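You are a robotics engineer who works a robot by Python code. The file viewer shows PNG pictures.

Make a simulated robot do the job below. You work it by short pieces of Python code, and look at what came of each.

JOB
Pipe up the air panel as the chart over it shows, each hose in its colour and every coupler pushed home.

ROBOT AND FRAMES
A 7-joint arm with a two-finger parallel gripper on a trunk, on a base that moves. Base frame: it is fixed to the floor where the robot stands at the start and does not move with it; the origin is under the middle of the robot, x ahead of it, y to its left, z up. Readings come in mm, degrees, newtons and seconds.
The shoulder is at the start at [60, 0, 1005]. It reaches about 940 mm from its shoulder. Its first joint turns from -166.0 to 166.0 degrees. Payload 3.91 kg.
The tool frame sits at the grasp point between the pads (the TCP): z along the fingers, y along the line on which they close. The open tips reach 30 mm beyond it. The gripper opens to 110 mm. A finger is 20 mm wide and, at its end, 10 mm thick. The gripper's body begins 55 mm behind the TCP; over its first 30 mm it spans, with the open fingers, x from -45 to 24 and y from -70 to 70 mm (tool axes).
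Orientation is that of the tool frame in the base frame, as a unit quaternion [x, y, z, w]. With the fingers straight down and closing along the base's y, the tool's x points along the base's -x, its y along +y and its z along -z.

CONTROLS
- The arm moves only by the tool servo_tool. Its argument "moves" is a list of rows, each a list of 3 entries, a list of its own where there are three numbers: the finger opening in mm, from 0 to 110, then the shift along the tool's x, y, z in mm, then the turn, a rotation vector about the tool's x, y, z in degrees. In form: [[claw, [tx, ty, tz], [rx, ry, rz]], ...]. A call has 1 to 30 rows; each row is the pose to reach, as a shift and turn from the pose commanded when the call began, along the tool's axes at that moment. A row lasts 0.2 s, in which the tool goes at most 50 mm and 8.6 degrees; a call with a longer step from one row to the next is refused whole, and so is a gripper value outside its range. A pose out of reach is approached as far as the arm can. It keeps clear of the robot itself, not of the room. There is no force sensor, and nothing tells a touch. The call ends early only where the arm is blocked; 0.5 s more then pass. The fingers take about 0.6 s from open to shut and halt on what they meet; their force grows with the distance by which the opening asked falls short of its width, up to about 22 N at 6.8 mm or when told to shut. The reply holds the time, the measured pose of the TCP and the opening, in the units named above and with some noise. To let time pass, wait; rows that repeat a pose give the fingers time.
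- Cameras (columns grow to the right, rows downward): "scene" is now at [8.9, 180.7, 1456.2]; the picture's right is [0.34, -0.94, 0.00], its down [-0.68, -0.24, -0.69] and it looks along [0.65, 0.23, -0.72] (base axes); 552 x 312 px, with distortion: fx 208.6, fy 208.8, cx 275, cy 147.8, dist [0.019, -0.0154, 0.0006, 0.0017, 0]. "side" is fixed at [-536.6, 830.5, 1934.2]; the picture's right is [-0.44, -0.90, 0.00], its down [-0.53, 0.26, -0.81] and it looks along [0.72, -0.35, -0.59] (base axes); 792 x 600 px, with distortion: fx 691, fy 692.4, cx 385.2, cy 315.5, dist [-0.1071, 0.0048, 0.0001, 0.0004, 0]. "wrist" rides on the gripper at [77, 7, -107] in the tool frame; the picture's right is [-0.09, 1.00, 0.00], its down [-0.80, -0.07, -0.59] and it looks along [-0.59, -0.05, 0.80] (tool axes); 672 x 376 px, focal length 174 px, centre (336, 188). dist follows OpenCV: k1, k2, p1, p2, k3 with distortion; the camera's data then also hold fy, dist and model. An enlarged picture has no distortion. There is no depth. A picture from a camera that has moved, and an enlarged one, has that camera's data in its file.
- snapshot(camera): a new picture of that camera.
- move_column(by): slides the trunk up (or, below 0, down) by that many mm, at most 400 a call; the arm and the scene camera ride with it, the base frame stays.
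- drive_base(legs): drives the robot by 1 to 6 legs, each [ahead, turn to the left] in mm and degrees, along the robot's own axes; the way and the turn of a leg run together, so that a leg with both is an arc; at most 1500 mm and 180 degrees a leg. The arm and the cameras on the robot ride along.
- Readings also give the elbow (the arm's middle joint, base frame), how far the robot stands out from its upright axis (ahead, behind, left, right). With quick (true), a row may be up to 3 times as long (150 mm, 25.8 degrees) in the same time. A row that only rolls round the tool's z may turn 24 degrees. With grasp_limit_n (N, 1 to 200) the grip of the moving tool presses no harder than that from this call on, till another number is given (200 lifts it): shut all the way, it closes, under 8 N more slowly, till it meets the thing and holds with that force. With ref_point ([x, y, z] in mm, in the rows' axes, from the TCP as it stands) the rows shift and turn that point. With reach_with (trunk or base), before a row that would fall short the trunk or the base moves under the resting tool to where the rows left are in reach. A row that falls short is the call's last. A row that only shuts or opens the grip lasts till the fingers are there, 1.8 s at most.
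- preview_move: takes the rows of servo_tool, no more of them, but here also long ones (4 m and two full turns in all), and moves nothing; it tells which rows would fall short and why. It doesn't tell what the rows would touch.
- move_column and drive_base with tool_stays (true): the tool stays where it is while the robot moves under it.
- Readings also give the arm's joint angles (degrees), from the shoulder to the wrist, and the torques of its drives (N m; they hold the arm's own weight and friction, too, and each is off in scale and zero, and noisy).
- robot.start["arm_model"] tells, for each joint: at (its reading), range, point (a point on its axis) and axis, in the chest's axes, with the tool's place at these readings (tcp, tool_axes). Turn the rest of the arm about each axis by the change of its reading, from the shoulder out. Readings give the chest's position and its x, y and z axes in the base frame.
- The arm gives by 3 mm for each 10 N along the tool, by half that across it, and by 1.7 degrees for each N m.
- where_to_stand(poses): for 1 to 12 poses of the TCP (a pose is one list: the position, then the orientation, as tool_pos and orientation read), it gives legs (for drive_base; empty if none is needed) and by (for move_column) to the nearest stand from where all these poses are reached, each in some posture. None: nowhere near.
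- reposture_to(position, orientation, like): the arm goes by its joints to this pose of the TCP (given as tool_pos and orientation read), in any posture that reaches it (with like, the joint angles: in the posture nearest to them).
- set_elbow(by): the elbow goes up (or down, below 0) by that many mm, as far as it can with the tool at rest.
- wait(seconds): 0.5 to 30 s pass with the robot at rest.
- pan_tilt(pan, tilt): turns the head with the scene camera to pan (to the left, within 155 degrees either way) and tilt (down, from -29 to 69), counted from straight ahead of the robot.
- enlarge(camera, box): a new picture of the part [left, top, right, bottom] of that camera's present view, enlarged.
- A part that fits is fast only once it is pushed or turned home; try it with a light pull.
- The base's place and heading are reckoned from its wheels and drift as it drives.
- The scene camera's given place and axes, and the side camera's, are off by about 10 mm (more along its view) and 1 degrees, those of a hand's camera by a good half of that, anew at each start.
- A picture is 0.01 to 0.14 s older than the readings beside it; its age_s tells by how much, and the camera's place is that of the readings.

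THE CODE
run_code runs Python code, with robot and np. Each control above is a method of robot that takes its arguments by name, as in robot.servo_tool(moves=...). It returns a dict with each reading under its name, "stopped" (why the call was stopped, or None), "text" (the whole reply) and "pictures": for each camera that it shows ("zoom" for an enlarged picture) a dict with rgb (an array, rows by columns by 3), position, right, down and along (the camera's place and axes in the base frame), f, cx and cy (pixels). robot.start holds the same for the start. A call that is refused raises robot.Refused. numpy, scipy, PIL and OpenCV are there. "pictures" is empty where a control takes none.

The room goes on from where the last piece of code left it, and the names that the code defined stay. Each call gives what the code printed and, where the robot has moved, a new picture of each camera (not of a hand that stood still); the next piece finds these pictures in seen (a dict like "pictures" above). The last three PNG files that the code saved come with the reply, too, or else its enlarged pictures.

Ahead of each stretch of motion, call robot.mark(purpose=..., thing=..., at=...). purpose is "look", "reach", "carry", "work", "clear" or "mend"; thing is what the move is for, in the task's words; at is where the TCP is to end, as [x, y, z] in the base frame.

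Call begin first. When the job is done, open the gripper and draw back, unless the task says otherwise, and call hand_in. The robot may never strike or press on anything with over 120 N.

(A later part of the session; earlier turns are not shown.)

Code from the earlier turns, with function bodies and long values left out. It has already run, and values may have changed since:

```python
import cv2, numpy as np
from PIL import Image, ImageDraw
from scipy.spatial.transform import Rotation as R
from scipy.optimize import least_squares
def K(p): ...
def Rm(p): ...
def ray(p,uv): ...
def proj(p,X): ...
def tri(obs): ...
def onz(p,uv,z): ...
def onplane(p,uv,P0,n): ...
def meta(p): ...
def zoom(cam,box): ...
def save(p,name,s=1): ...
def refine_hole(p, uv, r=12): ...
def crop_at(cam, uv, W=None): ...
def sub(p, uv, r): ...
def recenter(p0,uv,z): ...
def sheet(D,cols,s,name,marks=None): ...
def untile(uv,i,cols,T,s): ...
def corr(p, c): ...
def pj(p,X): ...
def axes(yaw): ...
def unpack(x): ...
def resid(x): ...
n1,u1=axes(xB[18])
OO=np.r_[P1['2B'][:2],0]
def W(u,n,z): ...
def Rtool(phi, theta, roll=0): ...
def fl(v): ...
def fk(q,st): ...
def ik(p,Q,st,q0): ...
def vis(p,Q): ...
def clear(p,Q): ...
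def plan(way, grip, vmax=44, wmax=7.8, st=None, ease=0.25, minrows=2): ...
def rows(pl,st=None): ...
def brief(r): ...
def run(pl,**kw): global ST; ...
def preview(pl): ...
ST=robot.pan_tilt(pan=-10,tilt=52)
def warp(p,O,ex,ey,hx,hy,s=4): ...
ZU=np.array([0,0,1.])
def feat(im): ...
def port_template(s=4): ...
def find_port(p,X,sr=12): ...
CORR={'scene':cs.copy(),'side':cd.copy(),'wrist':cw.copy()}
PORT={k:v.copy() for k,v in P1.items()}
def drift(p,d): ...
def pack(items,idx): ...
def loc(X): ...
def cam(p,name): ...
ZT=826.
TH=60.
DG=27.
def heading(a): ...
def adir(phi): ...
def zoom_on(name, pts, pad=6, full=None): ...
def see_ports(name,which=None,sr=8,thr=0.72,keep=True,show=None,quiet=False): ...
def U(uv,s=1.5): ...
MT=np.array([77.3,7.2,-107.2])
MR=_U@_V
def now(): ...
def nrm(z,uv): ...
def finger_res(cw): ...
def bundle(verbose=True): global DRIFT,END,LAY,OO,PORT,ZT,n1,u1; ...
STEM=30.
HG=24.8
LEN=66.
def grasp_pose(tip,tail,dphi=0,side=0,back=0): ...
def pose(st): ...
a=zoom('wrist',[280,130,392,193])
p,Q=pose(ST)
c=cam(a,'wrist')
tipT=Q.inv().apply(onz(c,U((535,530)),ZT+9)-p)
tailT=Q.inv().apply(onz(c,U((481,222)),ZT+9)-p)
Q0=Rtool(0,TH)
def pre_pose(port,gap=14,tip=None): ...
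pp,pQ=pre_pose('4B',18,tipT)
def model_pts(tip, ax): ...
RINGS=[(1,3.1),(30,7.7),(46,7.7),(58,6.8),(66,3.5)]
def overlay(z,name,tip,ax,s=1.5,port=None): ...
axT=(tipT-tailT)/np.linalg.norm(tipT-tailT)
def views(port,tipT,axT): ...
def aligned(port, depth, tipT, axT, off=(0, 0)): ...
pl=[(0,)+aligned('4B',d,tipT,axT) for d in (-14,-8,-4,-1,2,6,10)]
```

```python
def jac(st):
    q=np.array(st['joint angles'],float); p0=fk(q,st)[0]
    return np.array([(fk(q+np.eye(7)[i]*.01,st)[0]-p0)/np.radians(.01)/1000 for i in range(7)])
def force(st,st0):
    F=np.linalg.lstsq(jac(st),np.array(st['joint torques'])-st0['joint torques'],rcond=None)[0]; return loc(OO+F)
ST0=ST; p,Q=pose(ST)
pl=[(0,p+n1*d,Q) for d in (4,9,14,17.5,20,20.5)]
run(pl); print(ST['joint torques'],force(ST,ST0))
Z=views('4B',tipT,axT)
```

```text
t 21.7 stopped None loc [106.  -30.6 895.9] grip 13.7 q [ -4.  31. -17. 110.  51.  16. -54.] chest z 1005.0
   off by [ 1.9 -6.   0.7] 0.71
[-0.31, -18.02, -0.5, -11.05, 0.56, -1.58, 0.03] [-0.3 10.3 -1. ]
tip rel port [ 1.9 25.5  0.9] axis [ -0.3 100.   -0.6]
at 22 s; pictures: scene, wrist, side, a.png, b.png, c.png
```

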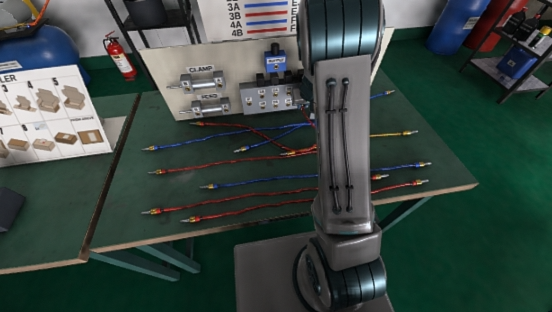

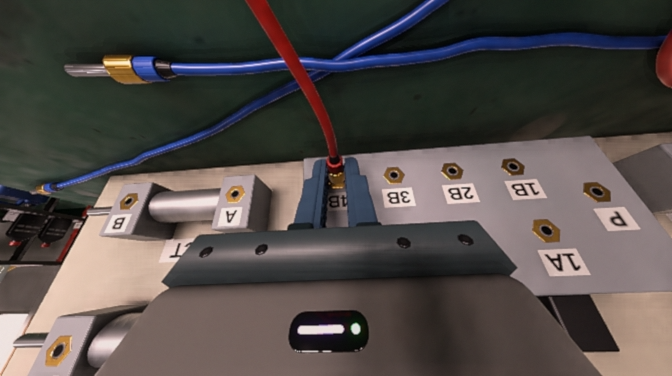

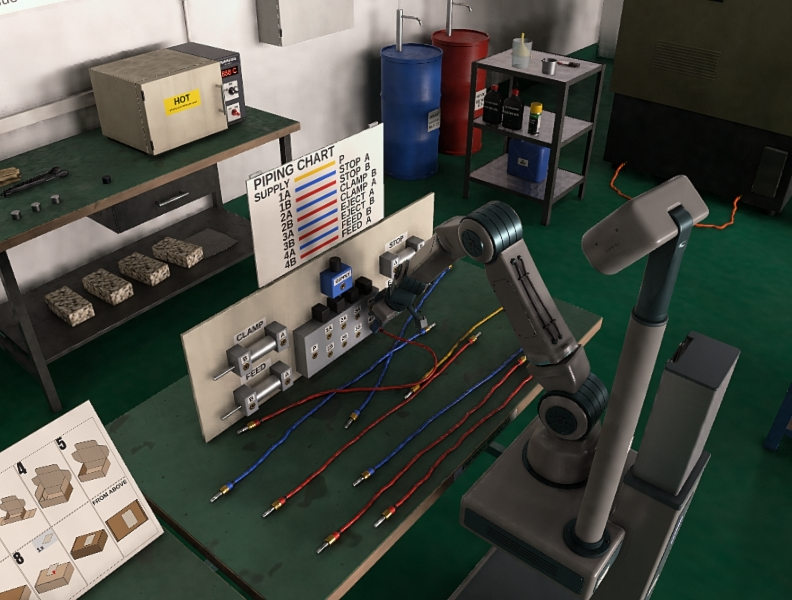

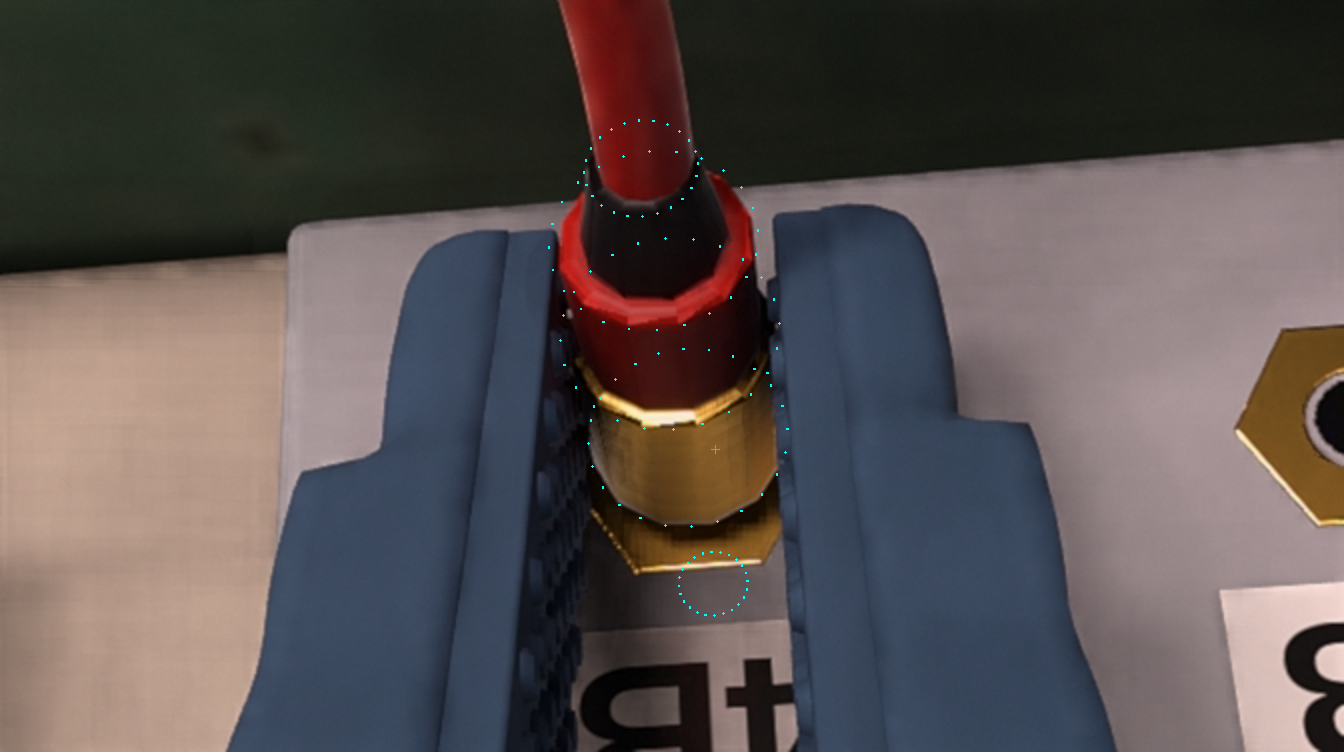

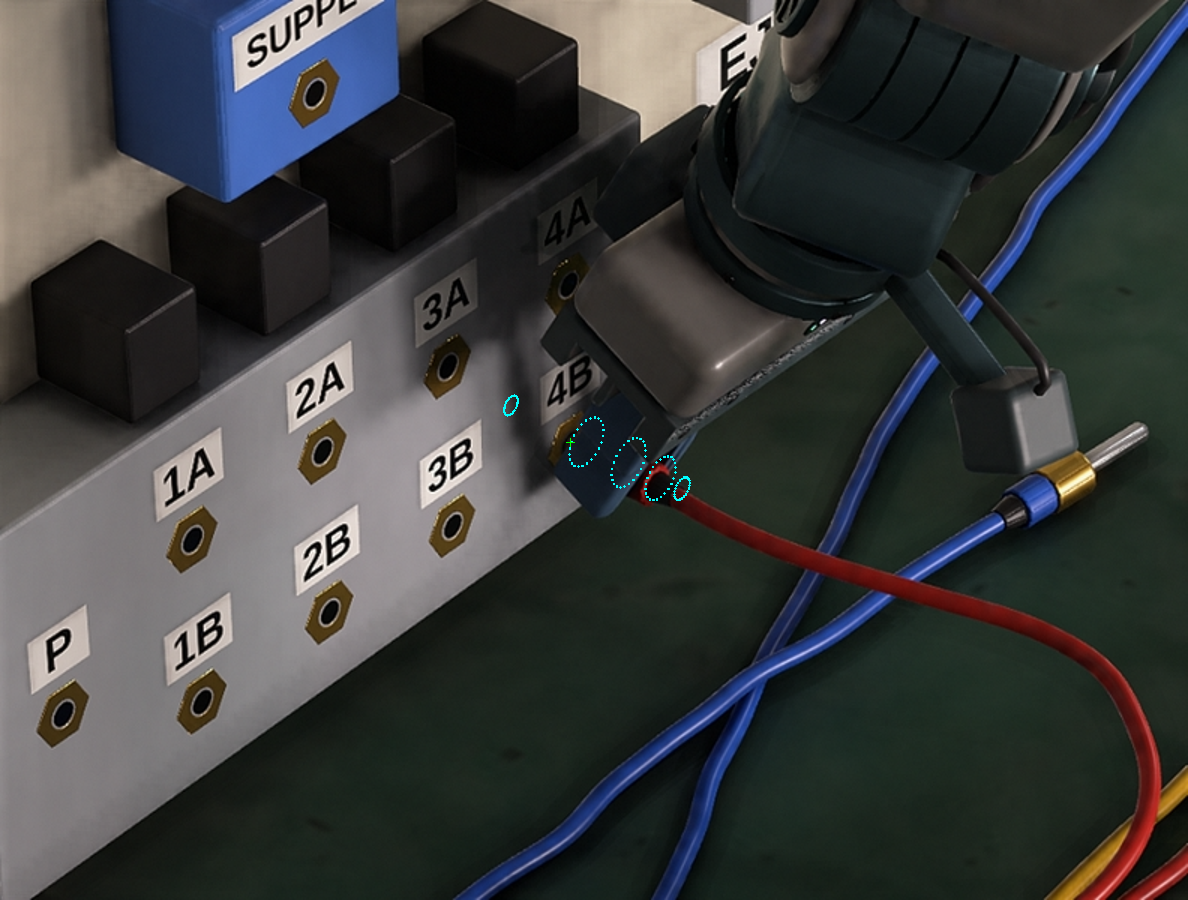

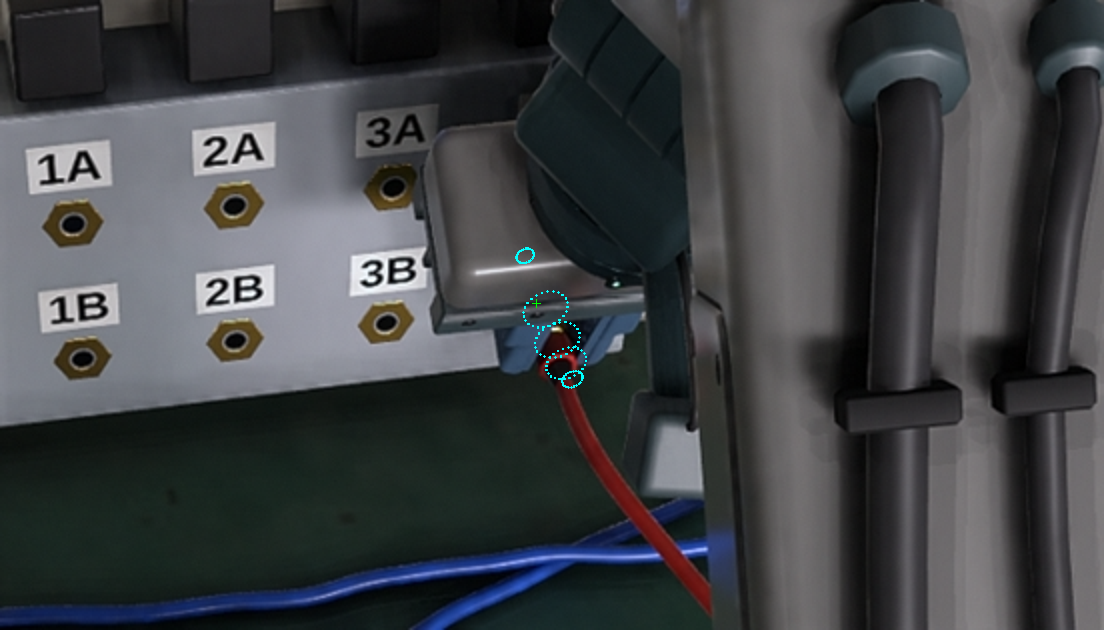

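```python
def pnp(keep=False,sr=6,show=None,thr=0.8):
    # tool pose from the ports in the wrist camera, with the readings as a loose prior
    obs=see_ports('wrist',sr=sr,thr=thr,keep=keep,show=show,quiet=True); p0,Q0=pose(ST)
    def mk(x): return p0+x[:3],R.from_rotvec(np.radians(x[3:]))*Q0
    def f(x):
        p,Q=mk(x); r=[]
        for _,_,k,m,uv in obs:
            c=at_pose(m,p,Q); dep=np.dot(PORT[k]-c['position'],c['along']); r+=list((pj(c,PORT[k])-uv)*dep/m['f']/.15)
        return np.r_[r,x[:3]/1.2,x[3:]/.25]
    s=least_squares(f,np.zeros(6),loss='soft_l1'); p,Q=mk(s.x)
    with np.printoptions(precision=2): print('pnp',[o[2] for o in obs],'shift',loc(OO+s.x[:3]),'turn',loc(OO+s.x[3:]),'rms mm',(np.sqrt(np.mean(s.fun[:-6]**2))*.15).round(2) if obs else None)
    return p,Q
def at_pose(m,p,Q):
    q=dict(m); q['position']=p+Q.apply(MT); q['right'],q['down'],q['along']=Q.apply(MR); return corr(q,CORR['wrist'])
def report(port,p,Q):
    tip=p+Q.apply(tipT)
    with np.printoptions(precision=2): print('tip rel',port,loc(tip)-loc(PORT[port]),'axis',loc(OO+Q.apply(axT)*100))
p,Q=pnp(); report('4B',p,Q)
```

```text
pnp ['P', '1A', '1B', '2B', '3B', 'STB', 'EJA', 'EJB'] shift [-1.76 -0.17 -1.37] turn [-0.08  0.04  0.06] rms mm 0.04
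tip rel 4B [ 0.02 25.27 -0.6 ] axis [ -0.37 100.    -0.73]
at 22 s; pictures: 236_zoom.png, 237_zoom.png, 238_zoom.png
```

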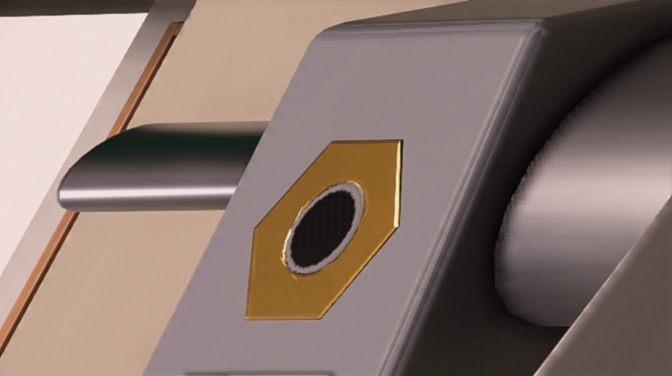

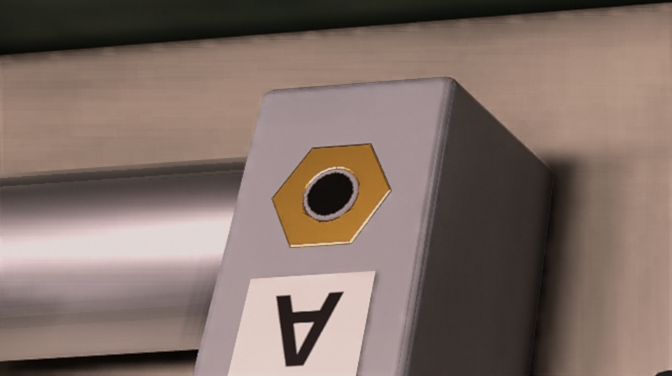

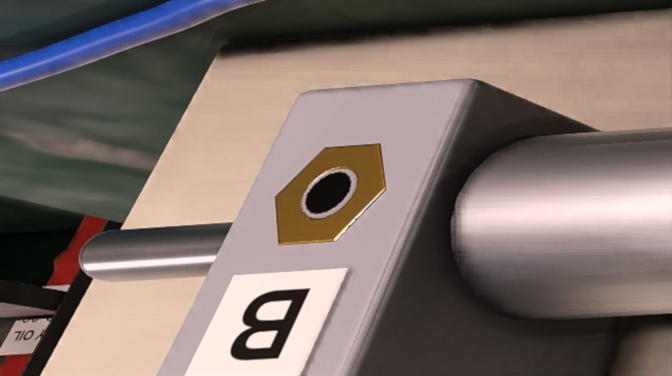

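```python
def nudge(ds,g=0,lat=(0,0)):
    p,Q=pose(ST); n=len(ds)
    return run([(g,p+n1*d+(u1*lat[0]+ZU*lat[1])*(i+1)/n,Q) for i,d in enumerate(ds)])
def wshot(name='a.png',s=2):
    z=zoom('wrist',[282,142,394,205]); p,Q=pose(ST); overlay(z,'wrist',p+Q.apply(tipT),Q.apply(axT),s).save(name); return z
nudge([2.5,5]); print(ST['joint torques'],force(ST,ST0))
p,Q=pnp(); report('4B',p,Q); z=wshot()
```

```text
t 22.4 stopped None loc [106.3 -25.3 895.5] grip 13.7 q [ -4.  31. -18. 109.  50.  17. -54.] chest z 1005.0
   off by [ 0.4  0.3 -0.4] 0.33
[0.25, -18.84, -1.52, -13.42, 0.76, -2.35, 0.08] [ 1.7 15.3 -0.4]
pnp ['P', '1A', '1B', '2B', '3B', 'STB', 'EJA', 'EJB'] shift [-2.09 -0.77 -0.85] turn [-0.1   0.09 -0.04] rms mm 0.06
tip rel 4B [-0.15 29.91 -0.67] axis [-0.64 99.99 -1.08]
at 23 s; pictures: scene, wrist, side, a.png
```

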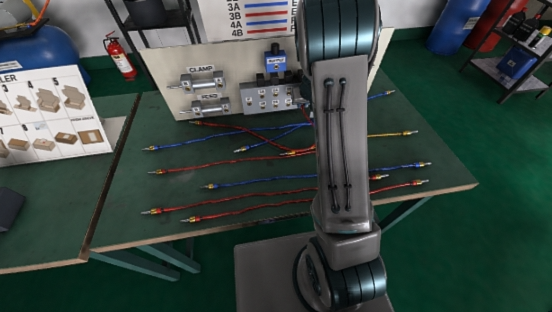

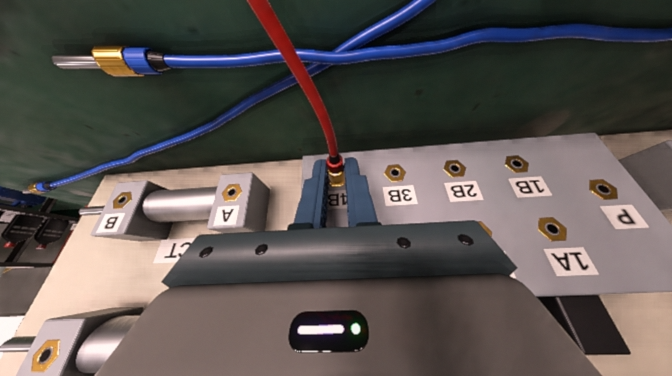

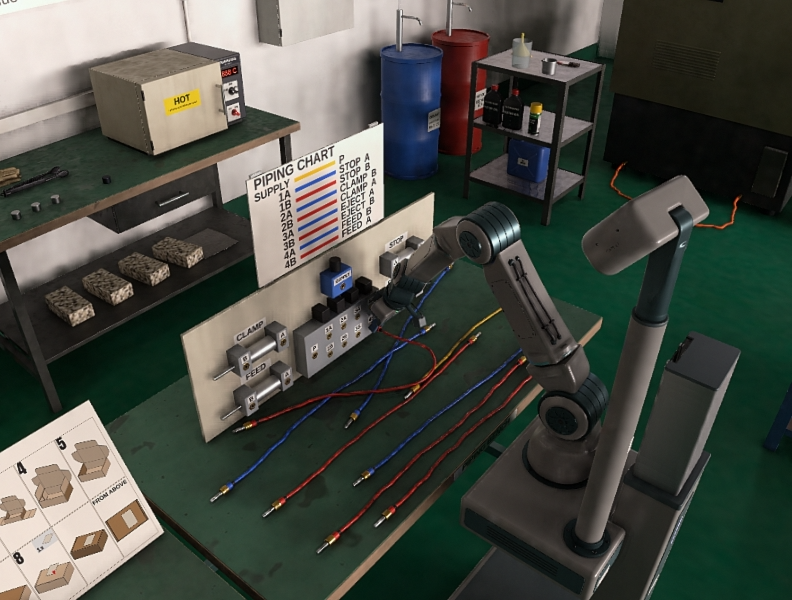

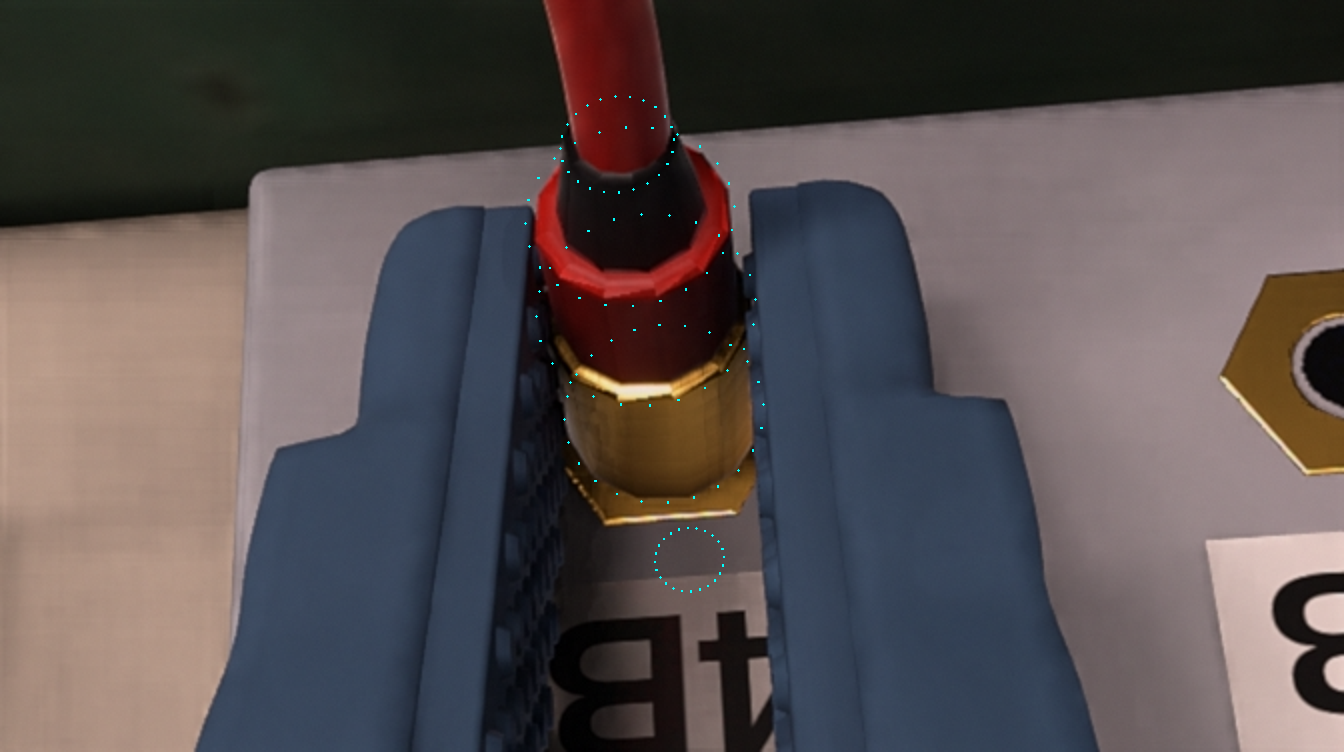

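```python
nudge([2]); print(ST['joint torques'],force(ST,ST0))
p,Q=pnp(); report('4B',p,Q); z=wshot('a.png',1.3)
robot.mark(purpose='work',thing='light pull on the coupler in 4B',at=fl(p))
nudge([-5,-9,-12.5]); print(ST['joint torques'],force(ST,ST0))
p,Q=pnp(); report('4B',p,Q); z=wshot('b.png',1.3)
```

```text
t 23.1 stopped None loc [104.5 -23.3 894.3] grip 13.9 q [ -4.  32. -18. 109.  50.  18. -53.] chest z 1005.0
   off by [-1.9  0.  -1.2] 0.14
[-0.37, -19.08, -2.03, -13.86, 0.63, -2.6, 0.11] [ 1.7 16.2 -0. ]
pnp ['P', '1A', '1B', '2B', '3B', 'EJA', 'EJB'] shift [-0.16 -1.92  0.35] turn [-0.06  0.08  0.02] rms mm 0.03
tip rel 4B [-0.13 30.76 -0.79] axis [-0.67 99.99 -1.21]
t 24.0 stopped None loc [106.2 -24.4 895.9] grip 13.7 q [ -2.  30. -15. 110.  52.  14. -56.] chest z 1005.1
   off by [ 1.7 11.4  1.6] 1.53
[1.74, -15.7, -3.25, -1.32, -0.5, 0.57, 0.14] [  0.7 -13.6  -0.3]
pnp ['P', '1A', '1B', '2B', '3B', 'STB', 'EJA', 'EJB'] shift [-1.99 -1.54 -1.8 ] turn [-0.15  0.02 -0.  ] rms mm 0.04
tip rel 4B [-0.08 30.65  0.08] axis [-0.6  99.99  1.28]
at 24 s; pictures: scene, wrist, side, a.png, b.png
```

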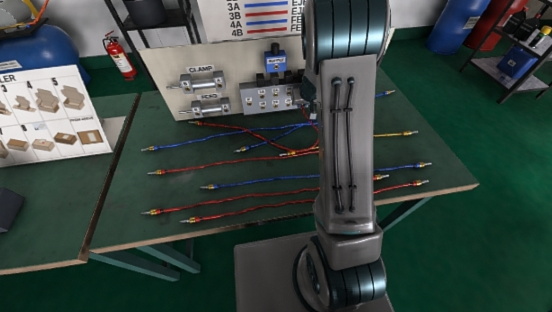

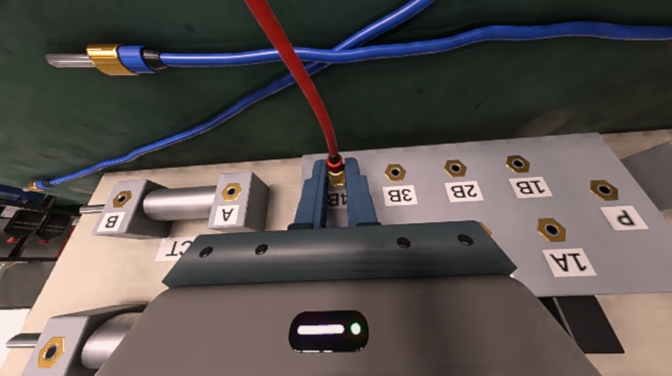

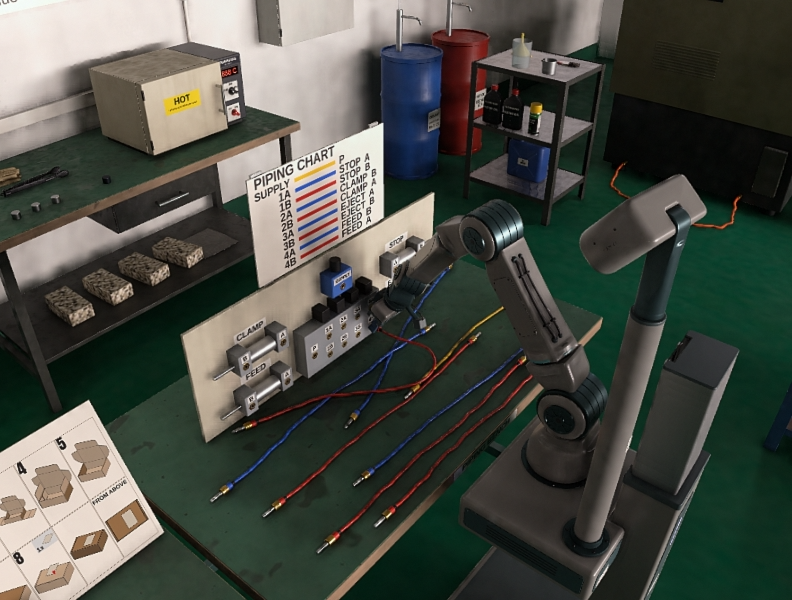

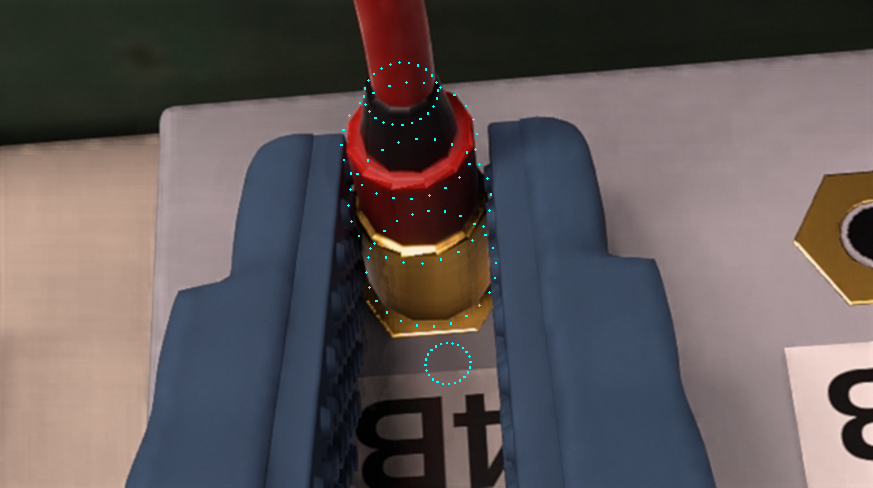

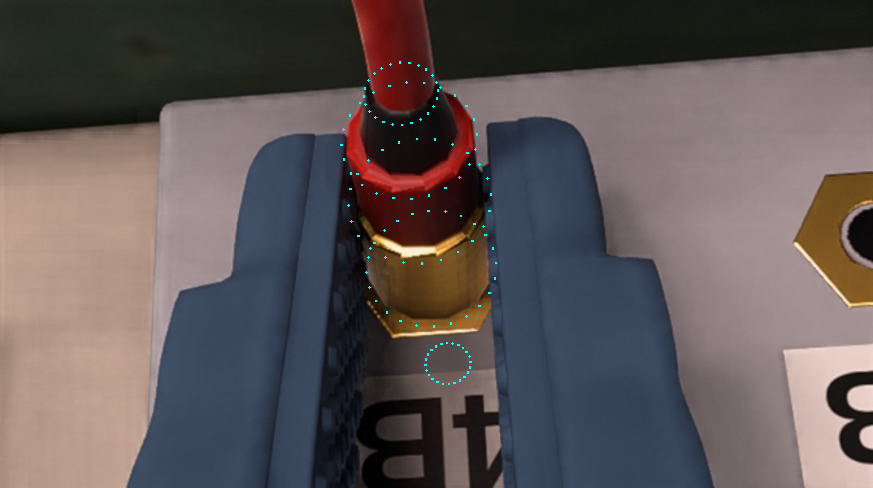

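```python
from scipy.optimize import minimize
PARTS=[('stem',0.3,30,3.1,3.1),('brass',30,45.7,7.5,7.5),('col',45.7,57.7,6.5,6.5),('fer',57.7,65.7,4.9,3.5),('hose',65.7,72,3.1,3.1)]
def classes(rgb,colour):
    hsv=cv2.cvtColor(cv2.GaussianBlur(rgb,(0,0),.8),cv2.COLOR_RGB2HSV_FULL).astype(np.float32); h=hsv[...,0]*360/256; s=hsv[...,1]/255; v=hsv[...,2]
    sg=lambda x,w:1/(1+np.exp(-np.clip(x/w,-20,20)))
    br=sg(h-21,2)*sg(66-h,3)*sg(s-.33,.04)*sg(v-28,5)
    c={'r':np.maximum(sg(16-h,2),sg(h-335,3))*sg(s-.42,.04)*sg(v-24,4),'b':sg(h-205,3)*sg(250-h,3)*sg(s-.53,.025)*sg(v-30,5),'y':br}[colour]
    green=sg(h-80,5)*sg(190-h,5)*sg(s-.12,.03)
    st=sg(.3-s,.04)*sg(v-48,6)*(1-green)
    fer=sg(75-v,8)*(1-green*.8)*(1-c)
    return {'stem':(st-.4),'brass':br-.45,'col':c-.45,'fer':.6*(fer-.4)-.5*c,'hose':.6*(c-.45)}
_t=np.linspace(0,2*np.pi,17)[:-1,None]
def render(c,tip,ax,shape):
    e1=np.cross(ax,ZU); e1/=np.linalg.norm(e1); e2=np.cross(ax,e1); ring=np.cos(_t)*e1+np.sin(_t)*e2
    lab=np.zeros(shape,np.uint8); sc_=np.dot(tip-c['position'],ax)   # camera's place along the axis, behind the tip
    order=sorted(range(5),key=lambda i:-abs((PARTS[i][1]+PARTS[i][2])/2-sc_))
    for i in order:
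        _,a,b,ra,rb=PARTS[i]; uv=pj(c,np.r_[tip-ax*a+ra*ring,tip-ax*b+rb*ring])
        cv2.fillConvexPoly(lab,cv2.convexHull(np.round(np.clip(uv,-4000,4000)*16).astype(np.int32)),i+1,cv2.LINE_8,4)
    return lab
def prep(z,name,colour,w=None,stem=1.):
    C=classes(z['rgb'],colour); C['stem']=C['stem']*stem
    return dict(c=cam(z,name),S=np.dstack([np.zeros_like(C['col'])]+[C[p[0]] for p in PARTS]),z=z,name=name)
def score(Vs,tip,ax):
    t=0
    for V in Vs:
        lab=render(V['c'],tip,ax,V['S'].shape[:2]); ys,xs=np.nonzero(lab); k=np.dot(tip-ax*40-V['c']['position'],V['c']['along'])/V['c']['f']
        t+=V['S'][ys,xs,lab[ys,xs]].sum()*k*k
    return t
def nm(f,x0,step,it=250):
    x0=np.array(x0,float); r=minimize(f,x0,method='Nelder-Mead',options=dict(initial_simplex=np.r_[[x0],x0+np.diag(step)],xatol=.02,fatol=.02,maxfev=it)); return r.x,-r.fun
def locate(colour,u,n,cams=('scene','side'),rad=45,phi=None,show='a.png',free=False):
    # finds a coupler on the bench whose brass sleeve is near (u,n); returns tip, tail
    ZA=ZT+9; X0=W(u,n,ZA); box=np.array([X0+a*u1*(rad+25)+b*n1*(rad+25) for a in(-1,1) for b in(-1,1)])
    Vs=[prep(zoom_on(c,box,0),c,colour) for c in cams]
    # coarse search in the top view
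    best=[]; s=1.
    tops=[{k:warp(dict(V['c'],rgb=V['S'][...,i+1].astype(np.float32)),X0,u1,-n1,rad+45,rad+45,1) for i,k in enumerate('sbcfh')} for V in Vs]
    g=np.arange(-45,46.); GX,GY=np.meshgrid(g,g)
    for ph in (np.arange(-180,180,8) if phi is None else phi+np.arange(-32,33,8)):
        a=np.array([-np.sin(np.radians(ph)),-np.cos(np.radians(ph))]); sA=38-(GX*a[0]+GY*a[1]); lat=abs(GX*a[1]-GY*a[0]); tot=0
        for T in tops:
            for (nm_,s0,s1,r0,r1),k in zip(PARTS,'sbcfh'): tot=tot+cv2.matchTemplate(T[k],((sA>=s0)&(sA<s1)&(lat<r0)).astype(np.float32),cv2.TM_CCORR)
        iy,ix=np.unravel_index(tot.argmax(),tot.shape); best.append((tot.max(),u+ix-rad,n-(iy-rad),ph))
    _,cu,cn,ph=max(best)
    def mk(x):
        a=adir(x[2]); z=ZA
        if len(x)>3: a=a*np.cos(np.radians(x[4]))+ZU*np.sin(np.radians(x[4])); z=ZA+x[3]
        return W(x[0],x[1],z)+a*38,a
    x,sc_=nm(lambda x:-score(Vs,*mk(x)),[cu,cn,ph],[2,2,4])
    if free: x,sc_=nm(lambda x:-score(Vs,*mk(x)),np.r_[x,0,0],[1.5,1.5,3,2,4],500)
    tip,a=mk(x); print('coupler',colour,'sleeve u,n,phi',x,'score per view',round(sc_/len(Vs)))
    if show: strip([crop_overlay(V['z'],V['name'],tip,a) for V in Vs],show)
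    return tip,tip-a*LEN
RINGS=[(1,3.1),(30,7.5),(45.7,7.5),(57.7,6.5),(65.7,3.5)]
def crop_overlay(z,name,tip,a,size=420,mm=62,port=None,c=None):
    c=c or cam(z,name); m=tip-a*33; r=int(min(mm*c['f']/np.dot(m-c['position'],c['along']),190)); q=sub(c,pj(c,m),r); s=size/(2*r)
    im=Image.fromarray(q['rgb']).resize((size,size),Image.BICUBIC); d=ImageDraw.Draw(im)
    for ring in model_pts(tip,a):
        for u,v in (pj(q,ring)+.5)*s-.5: d.point([(u,v),(u+1,v)],fill='cyan')
    if port is not None:
        u,v=(pj(q,PORT[port])+.5)*s-.5; d.line([u-4,v,u+4,v],fill='lime'); d.line([u,v-4,u,v+4],fill='lime')
    return im
def strip(ims,name):
    out=Image.new('RGB',(sum(i.width for i in ims),max(i.height for i in ims))); x=0
    for i in ims: out.paste(i,(x,0)); x+=i.width
    out.save(name)
def side_uv(uv): return loc(onz(cam(seen['side'],'side'),uv,ZT+9))
print(side_uv((245,426)))
u,n,_=side_uv((245,426)); tip,tail=locate('r',u,n); print(loc(tip),loc(tail))
z=zoom('side',[190,340,340,455]); save(z,'b.png')
```

```text
[-329.2    9.7  826.4]
coupler r sleeve u,n,phi [-324.3    6.6   72.6] score per view 298
[-360.6   17.9  826.4] [-297.6   -1.8  826.4]
at 24 s; pictures: a.png, b.png
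```

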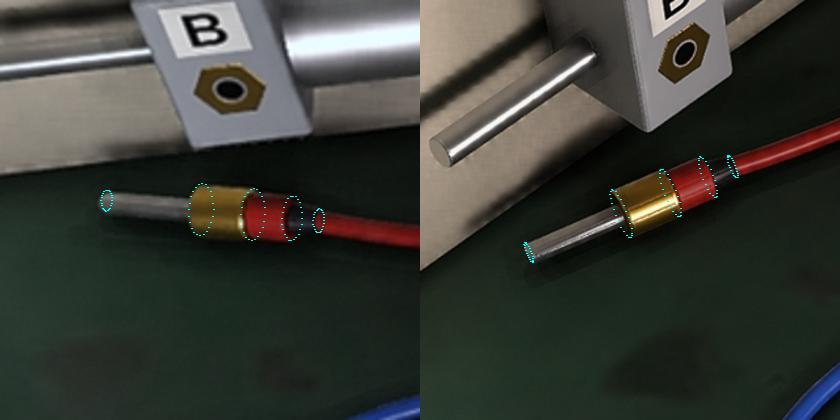

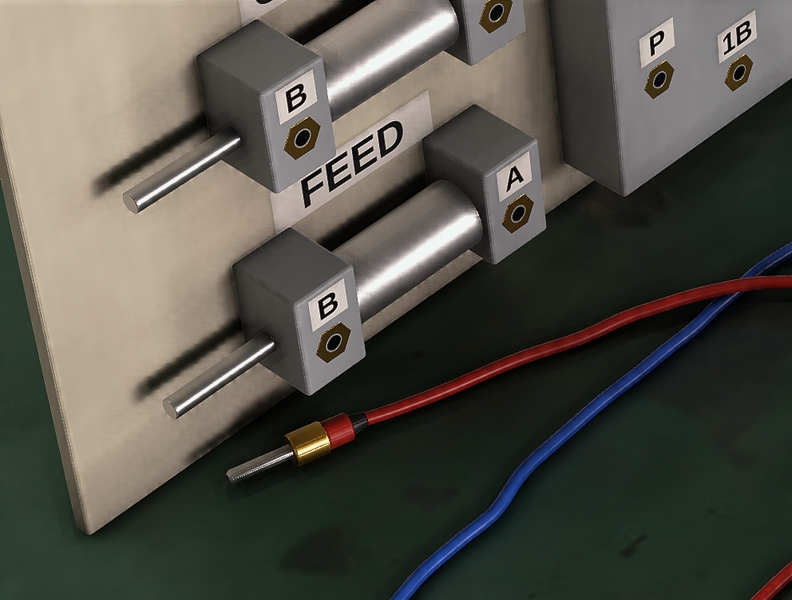

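```python
def top(name='scene',u0=-600,u1_=600,n0=-440,n1_=60,s=1.0,z=None,fn='t.png',pts=None):
    z=ZT+6 if z is None else z
    C=np.array([W(a,b,z) for a in(u0,u1_) for b in(n0,n1_)]); full=robot.snapshot(camera=name)['pictures'][name]
    xs=np.linspace(u0,u1_,4 if u1_-u0>600 else 2); ims=[]
    for a,b in zip(xs[:-1],xs[1:]):
        zc=cam(zoom_on(name,np.array([W(p_,q_,z) for p_ in(a,b) for q_ in(n0,n1_)]),1,full),name)
        X=OO+np.arange(a,b,1/s)[None,:,None]*u1+np.arange(n1_,n0,-1/s)[:,None,None]*n1+ZU*z; uv=pj(zc,X).astype(np.float32)
        ims.append(cv2.remap(zc['rgb'],uv[...,0],uv[...,1],cv2.INTER_LINEAR))
    im=Image.fromarray((255*(np.hstack(ims)/255.)**.8).astype(np.uint8)); d=ImageDraw.Draw(im)
    for a in range(int(np.ceil(u0/100))*100,int(u1_)+1,100):
        d.text(((a-u0)*s+2,2),str(a),fill='yellow')
        for b in range(int(np.ceil(n0/100))*100,int(n1_)+1,100):
            x,y=(a-u0)*s,(n1_-b)*s; d.line([x-3,y,x+3,y],fill='white'); d.line([x,y-3,x,y+3],fill='white')
    for b in range(int(np.ceil(n0/100))*100,int(n1_)+1,100): d.text((2,(n1_-b)*s),str(b),fill='yellow')
    if fn: im.save(fn)
    return im
strip([top('scene',-420,0,-260,50,1.5,fn=None),top('side',-420,0,-260,50,1.5,fn=None)],'t.png')
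```

```text
at 24 s; pictures: t.png
```

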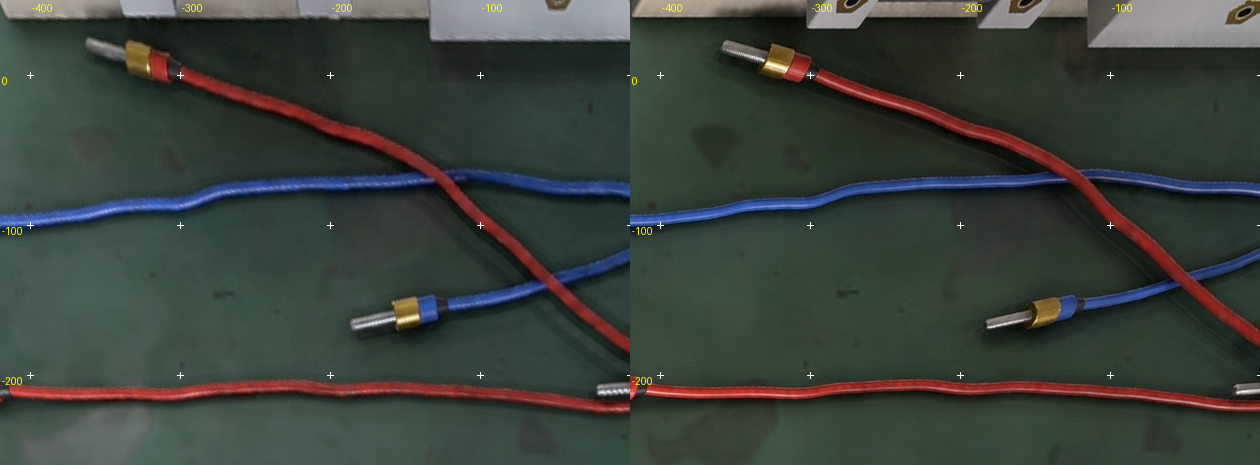

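```python
def release_rows(back=5):
    p,Q=pose(ST); return [(32,p+n1*back*.6,Q)]
def plan_from(start,way,grip,**kw):
    global pose
    old=pose
    try:
        pose=lambda st:start
        return plan(way,grip,**kw)
    finally: pose=old
def leave(way,grip,**kw):
    # open the fingers where they are, then draw back and flow on along 'way'
    p,Q=pose(ST); p1=p+n1*3
    return [(32,p1,Q),(32,p1,Q)]+plan_from((p1,Q),[(p1-n1*35+ZU*55,Q)]+way,(32,grip,.2,.6),**kw)
hq=Rtool(45,TH); hg=W(-193,-42,ZT+9+HG+1)-adir(45)*11; hp=hg+ZU*45-n1*18
pl=leave([(W(-90,-110,975),Rtool(30,TH)),(hp,hq)],28); preview(pl)
robot.mark(purpose='clear',thing='red hose coupler in 4B',at=fl(pl[4][1]))
run(pl[:2])
robot.mark(purpose='mend',thing='red hose, whose free coupler slid under the FEED cylinder',at=fl(hg))
run(pl[2:])
```

```text
13 rows: every row is in reach
t 24.9 stopped None loc [106.5 -27.  893.3] grip 31.5 q [ -2.  31. -15. 110.  52.  15. -56.] chest z 1005.4
   off by [ 0.3 -5.7 -2.6] 0.51
t 27.5 stopped None loc [-184.4  -66.4  902.5] grip 28.1 q [-18.  29.  -3. 109.  47.  21. -70.] chest z 1005.2
   off by [0.8 1.4 5.3] 0.53
at 27 s; pictures: scene, wrist, side
```

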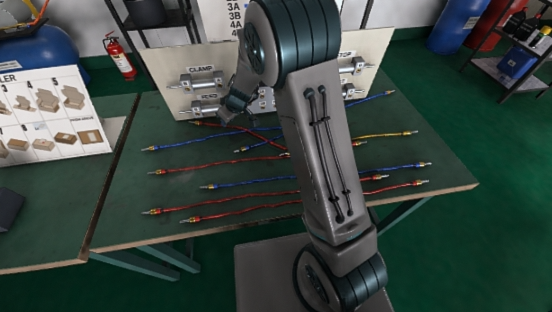

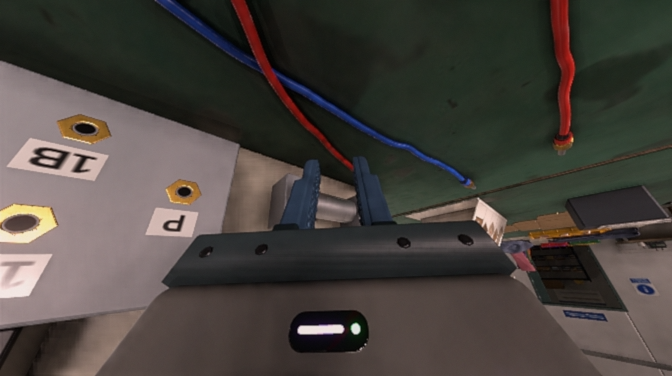

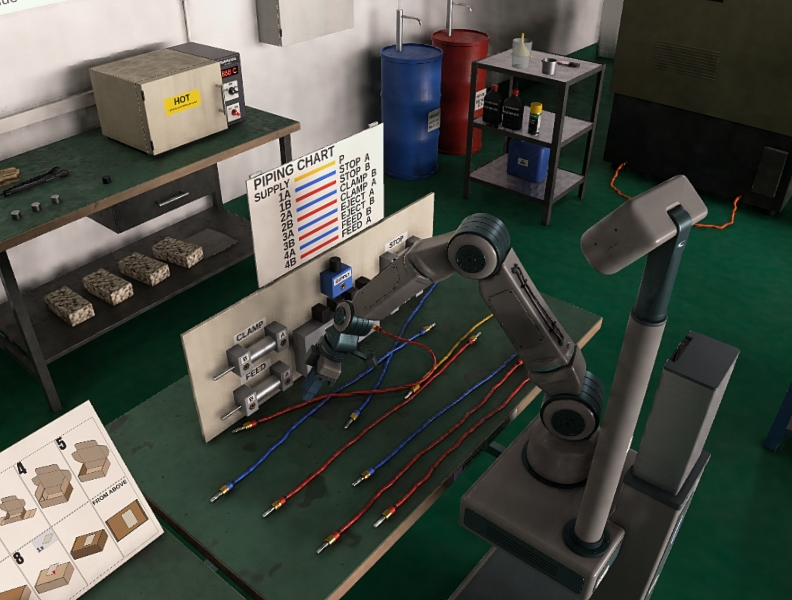

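```python
def hose_at(colour,X,d,cams=('wrist','scene','side'),r=22,hmax=45):
    # where the hose cuts the upright plane through X across heading d
    e=np.cross(ZU,adir(d)); X=np.r_[X[:2],ZT+1.5+hmax/2]; tot=0; ims=[]
    for nme in cams:
        z=cam(zoom_on(nme,np.array([X+a*e*r+b*ZU*hmax/2 for a in(-1,1) for b in(-1,1)]),4),nme)
        m=classes(z['rgb'],colour)['col']+.45; w=warp(dict(z,rgb=m.astype(np.float32)),X,e,-ZU,r,hmax//2,2); w=cv2.GaussianBlur(w,(0,0),4); tot=tot+w; ims.append(round(float(w.max()),2))
    iy,ix=np.unravel_index(tot.argmax(),tot.shape); P=X+e*(ix/2-r)-ZU*(iy/2-hmax//2); print(loc(P),round(float(tot.max()),2),ims); return P
for u,n in [(-220,-30),(-195,-40),(-170,-50)]: P=hose_at('r',W(u,n,0),70)
print(loc(pose(ST)[0]))
```

```text
[-227.5  -50.7  848.4] 1.73 [0.92, 0.96, 0.95]
[-192.4  -33.   819.4] 2.49 [0.93, 0.97, 0.95]
[-166.9  -41.5  819.4] 2.5 [0.93, 0.96, 0.94]
[-184.4  -66.4  902.5]
at 27 s; pictures: 342_zoom.png, 344_zoom.png, 346_zoom.png
```

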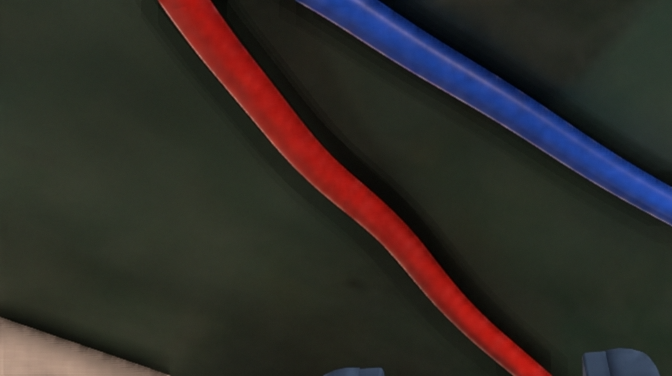

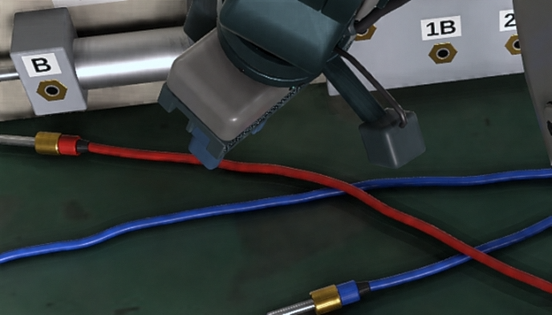

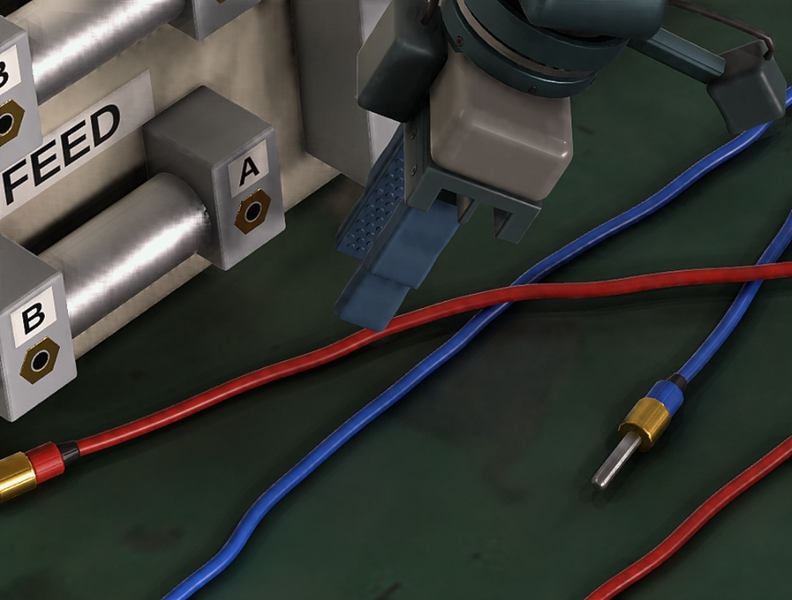

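```python
def meas():
    z=robot.snapshot(camera='wrist')['pictures']['wrist']; Q=R.from_matrix(Rm(z).T@MR); return z['position']-Q.apply(MT),Q
CMD=meas()
def pose(st=None): return CMD
def blend(a,b,w): return a[0]+(b[0]-a[0])*w, R.from_rotvec((b[1]*a[1].inv()).as_rotvec()*w)*a[1]
def run(pl,w=0.5,quiet=False,**kw):
    global ST,CMD
    for i in range(0,len(pl),30):
        seg=pl[i:i+30]; ST=robot.servo_tool(moves=rows(seg),**kw); CMD=(np.array(seg[-1][1]),seg[-1][2])
        if ST['stopped']: print('STOPPED',ST['text']); CMD=meas(); break
    p,Q=meas()
    if not quiet: print('t',ST['clock'],'at',loc(p),'grip',ST['gripper_width'],'q',np.round(ST['joint angles']),'off',loc(p)-loc(CMD[0]),round(np.degrees((Q*CMD[1].inv()).magnitude()),2))
    CMD=blend(CMD,(p,Q),w); return ST
def pnp(keep=False,sr=6,show=None,thr=0.8):
    obs=see_ports('wrist',sr=sr,thr=thr,keep=keep,show=show,quiet=True); p0,Q0=meas()
    def mk(x): return p0+x[:3],R.from_rotvec(np.radians(x[3:]))*Q0
    def f(x):
        p,Q=mk(x); r=[]
        for _,_,k,m,uv in obs:
            c=at_pose(m,p,Q); dep=np.dot(PORT[k]-c['position'],c['along']); r+=list((pj(c,PORT[k])-uv)*dep/m['f']/.15)
        return np.r_[r,x[:3]/1.2,x[3:]/.25]
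    s=least_squares(f,np.zeros(6),loss='soft_l1'); p,Q=mk(s.x)
    print('pnp',[o[2] for o in obs],'shift',loc(OO+s.x[:3]),'rms',(np.sqrt(np.mean(s.fun[:-6]**2))*.15).round(2) if obs else None)
    return p,Q
CMD=pnp()
hq=Rtool(43,TH); hg=W(-177,-40,849.8)-adir(43)*6.5
print(loc(hg),[loc(hg+hq.apply(v)) for v in ([-24,-64,-55],[-10,-24,30],[-45,-20,-55])])
robot.mark(purpose='mend',thing='red hose, whose free coupler slid under the FEED cylinder',at=fl(hg))
run(plan([(hg+ZU*25-n1*2,hq),(hg,hq)],28,vmax=22)+[(0,hg,hq)])
z=zoom('wrist',[270,115,410,193]); save(z,'a.png')
```

```text
pnp ['P', '1B'] shift [-2.7 -2.8 -1.6] rms 0.04
[-172.6  -44.8  849.8] [array([-121.2,   -6. ,  909.4]), array([-171.2,  -11.1,  828.8]), array([-165.8,  -22.7,  919.9])]
t 28.9 at [-172.7  -43.1  850.7] grip 5.3 q [-11.  37.   4. 107.  52.  15. -77.] off [-0.2  1.7  0.9] 0.54
at 29 s; pictures: scene, wrist, side, a.png
```

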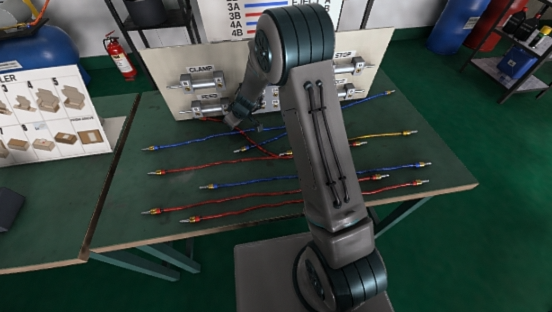

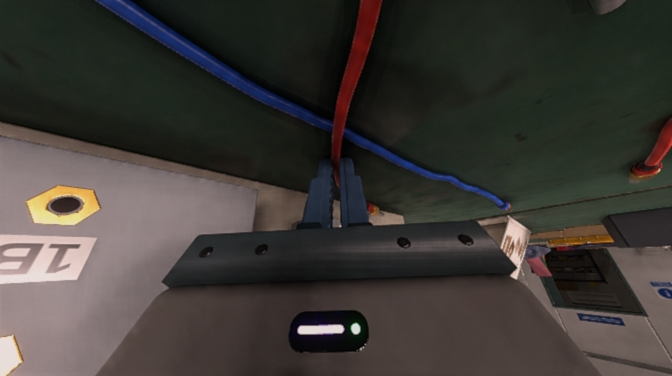

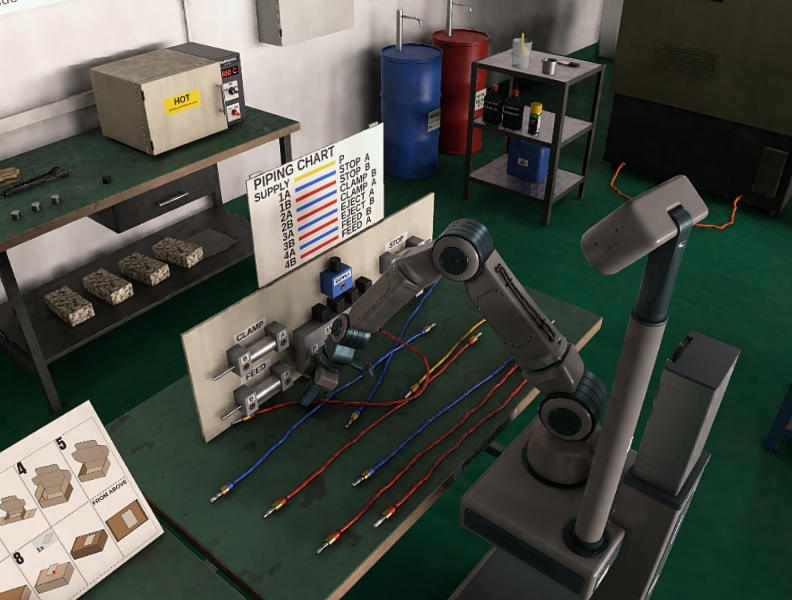

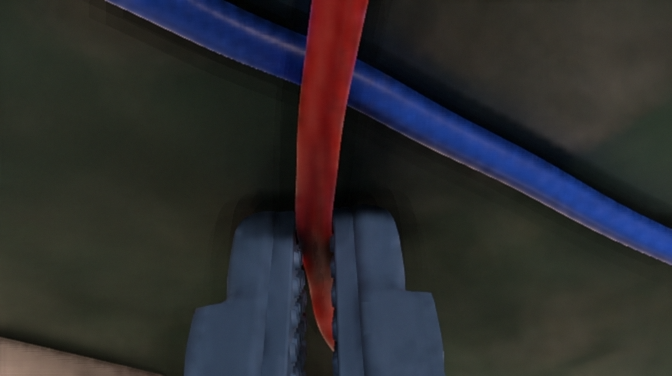

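```python
p,Q=CMD; tgt=W(-200,-165,905)
robot.mark(purpose='mend',thing='red hose, drawn out from under the FEED cylinder',at=fl(W(-215,-160,852)))
run(plan([(p-n1*25+u1*10+ZU*22,Rtool(52,TH)),(W(-160,-135,915),Rtool(82,TH)),(tgt,Rtool(98,TH))],0,vmax=28))
```

```text
t 31.5 at [-199.7 -163.4  902.9] grip 5.3 q [  -4.   28.   14.  112.   36.   42. -109.] off [ 0.3  1.6 -2.1] 0.19
at 32 s; pictures: scene, wrist, side
```

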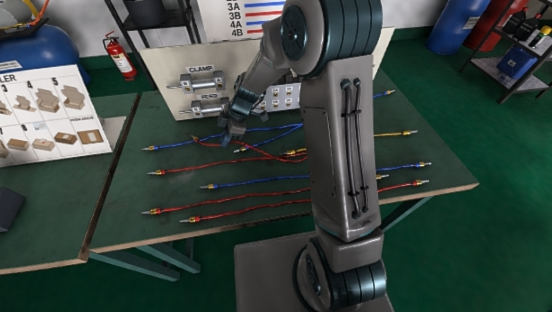

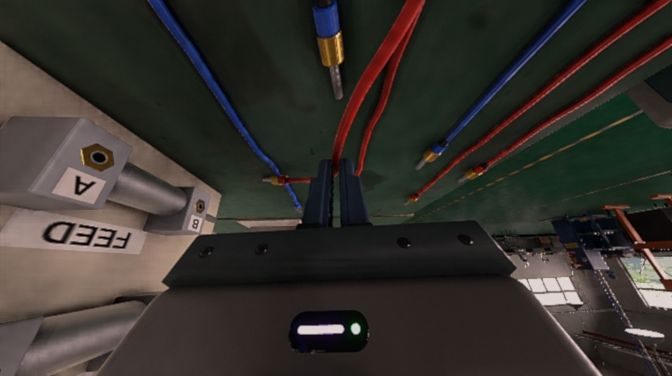

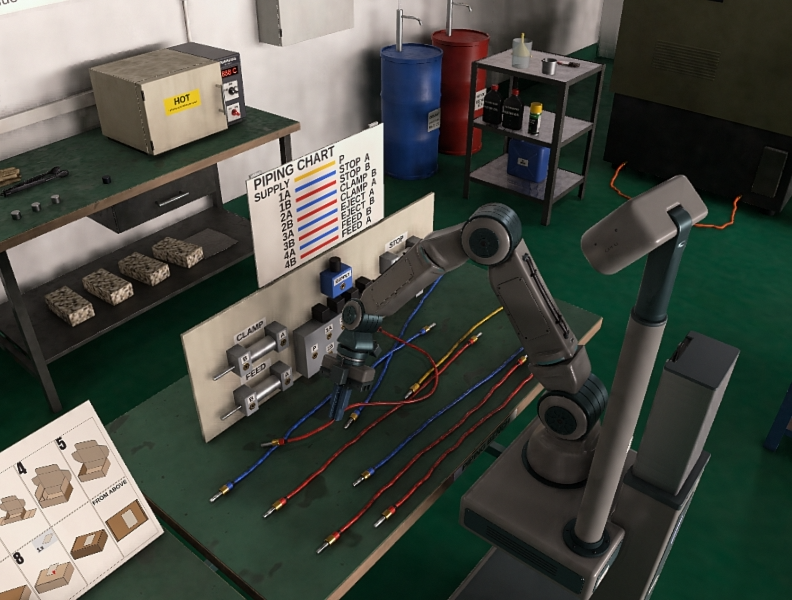

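```python
tgt=W(-190,-238,862)
robot.mark(purpose='mend',thing='red hose, laid with its coupler in the clear',at=fl(tgt))
run(plan([(W(-192,-232,900),Rtool(104,TH)),(tgt,Rtool(104,TH))],0,vmax=22))
strip([top('scene',-450,-50,-300,0,1.3,fn=None),top('side',-450,-50,-300,0,1.3,fn=None)],'t.png')
```

```text
t 33.2 at [-189.1 -236.5  860.1] grip 5.3 q [   1.   28.   20.  125.   40.   34. -122.] off [ 0.9  1.5 -1.9] 0.05
at 33 s; pictures: scene, wrist, side, t.png
```

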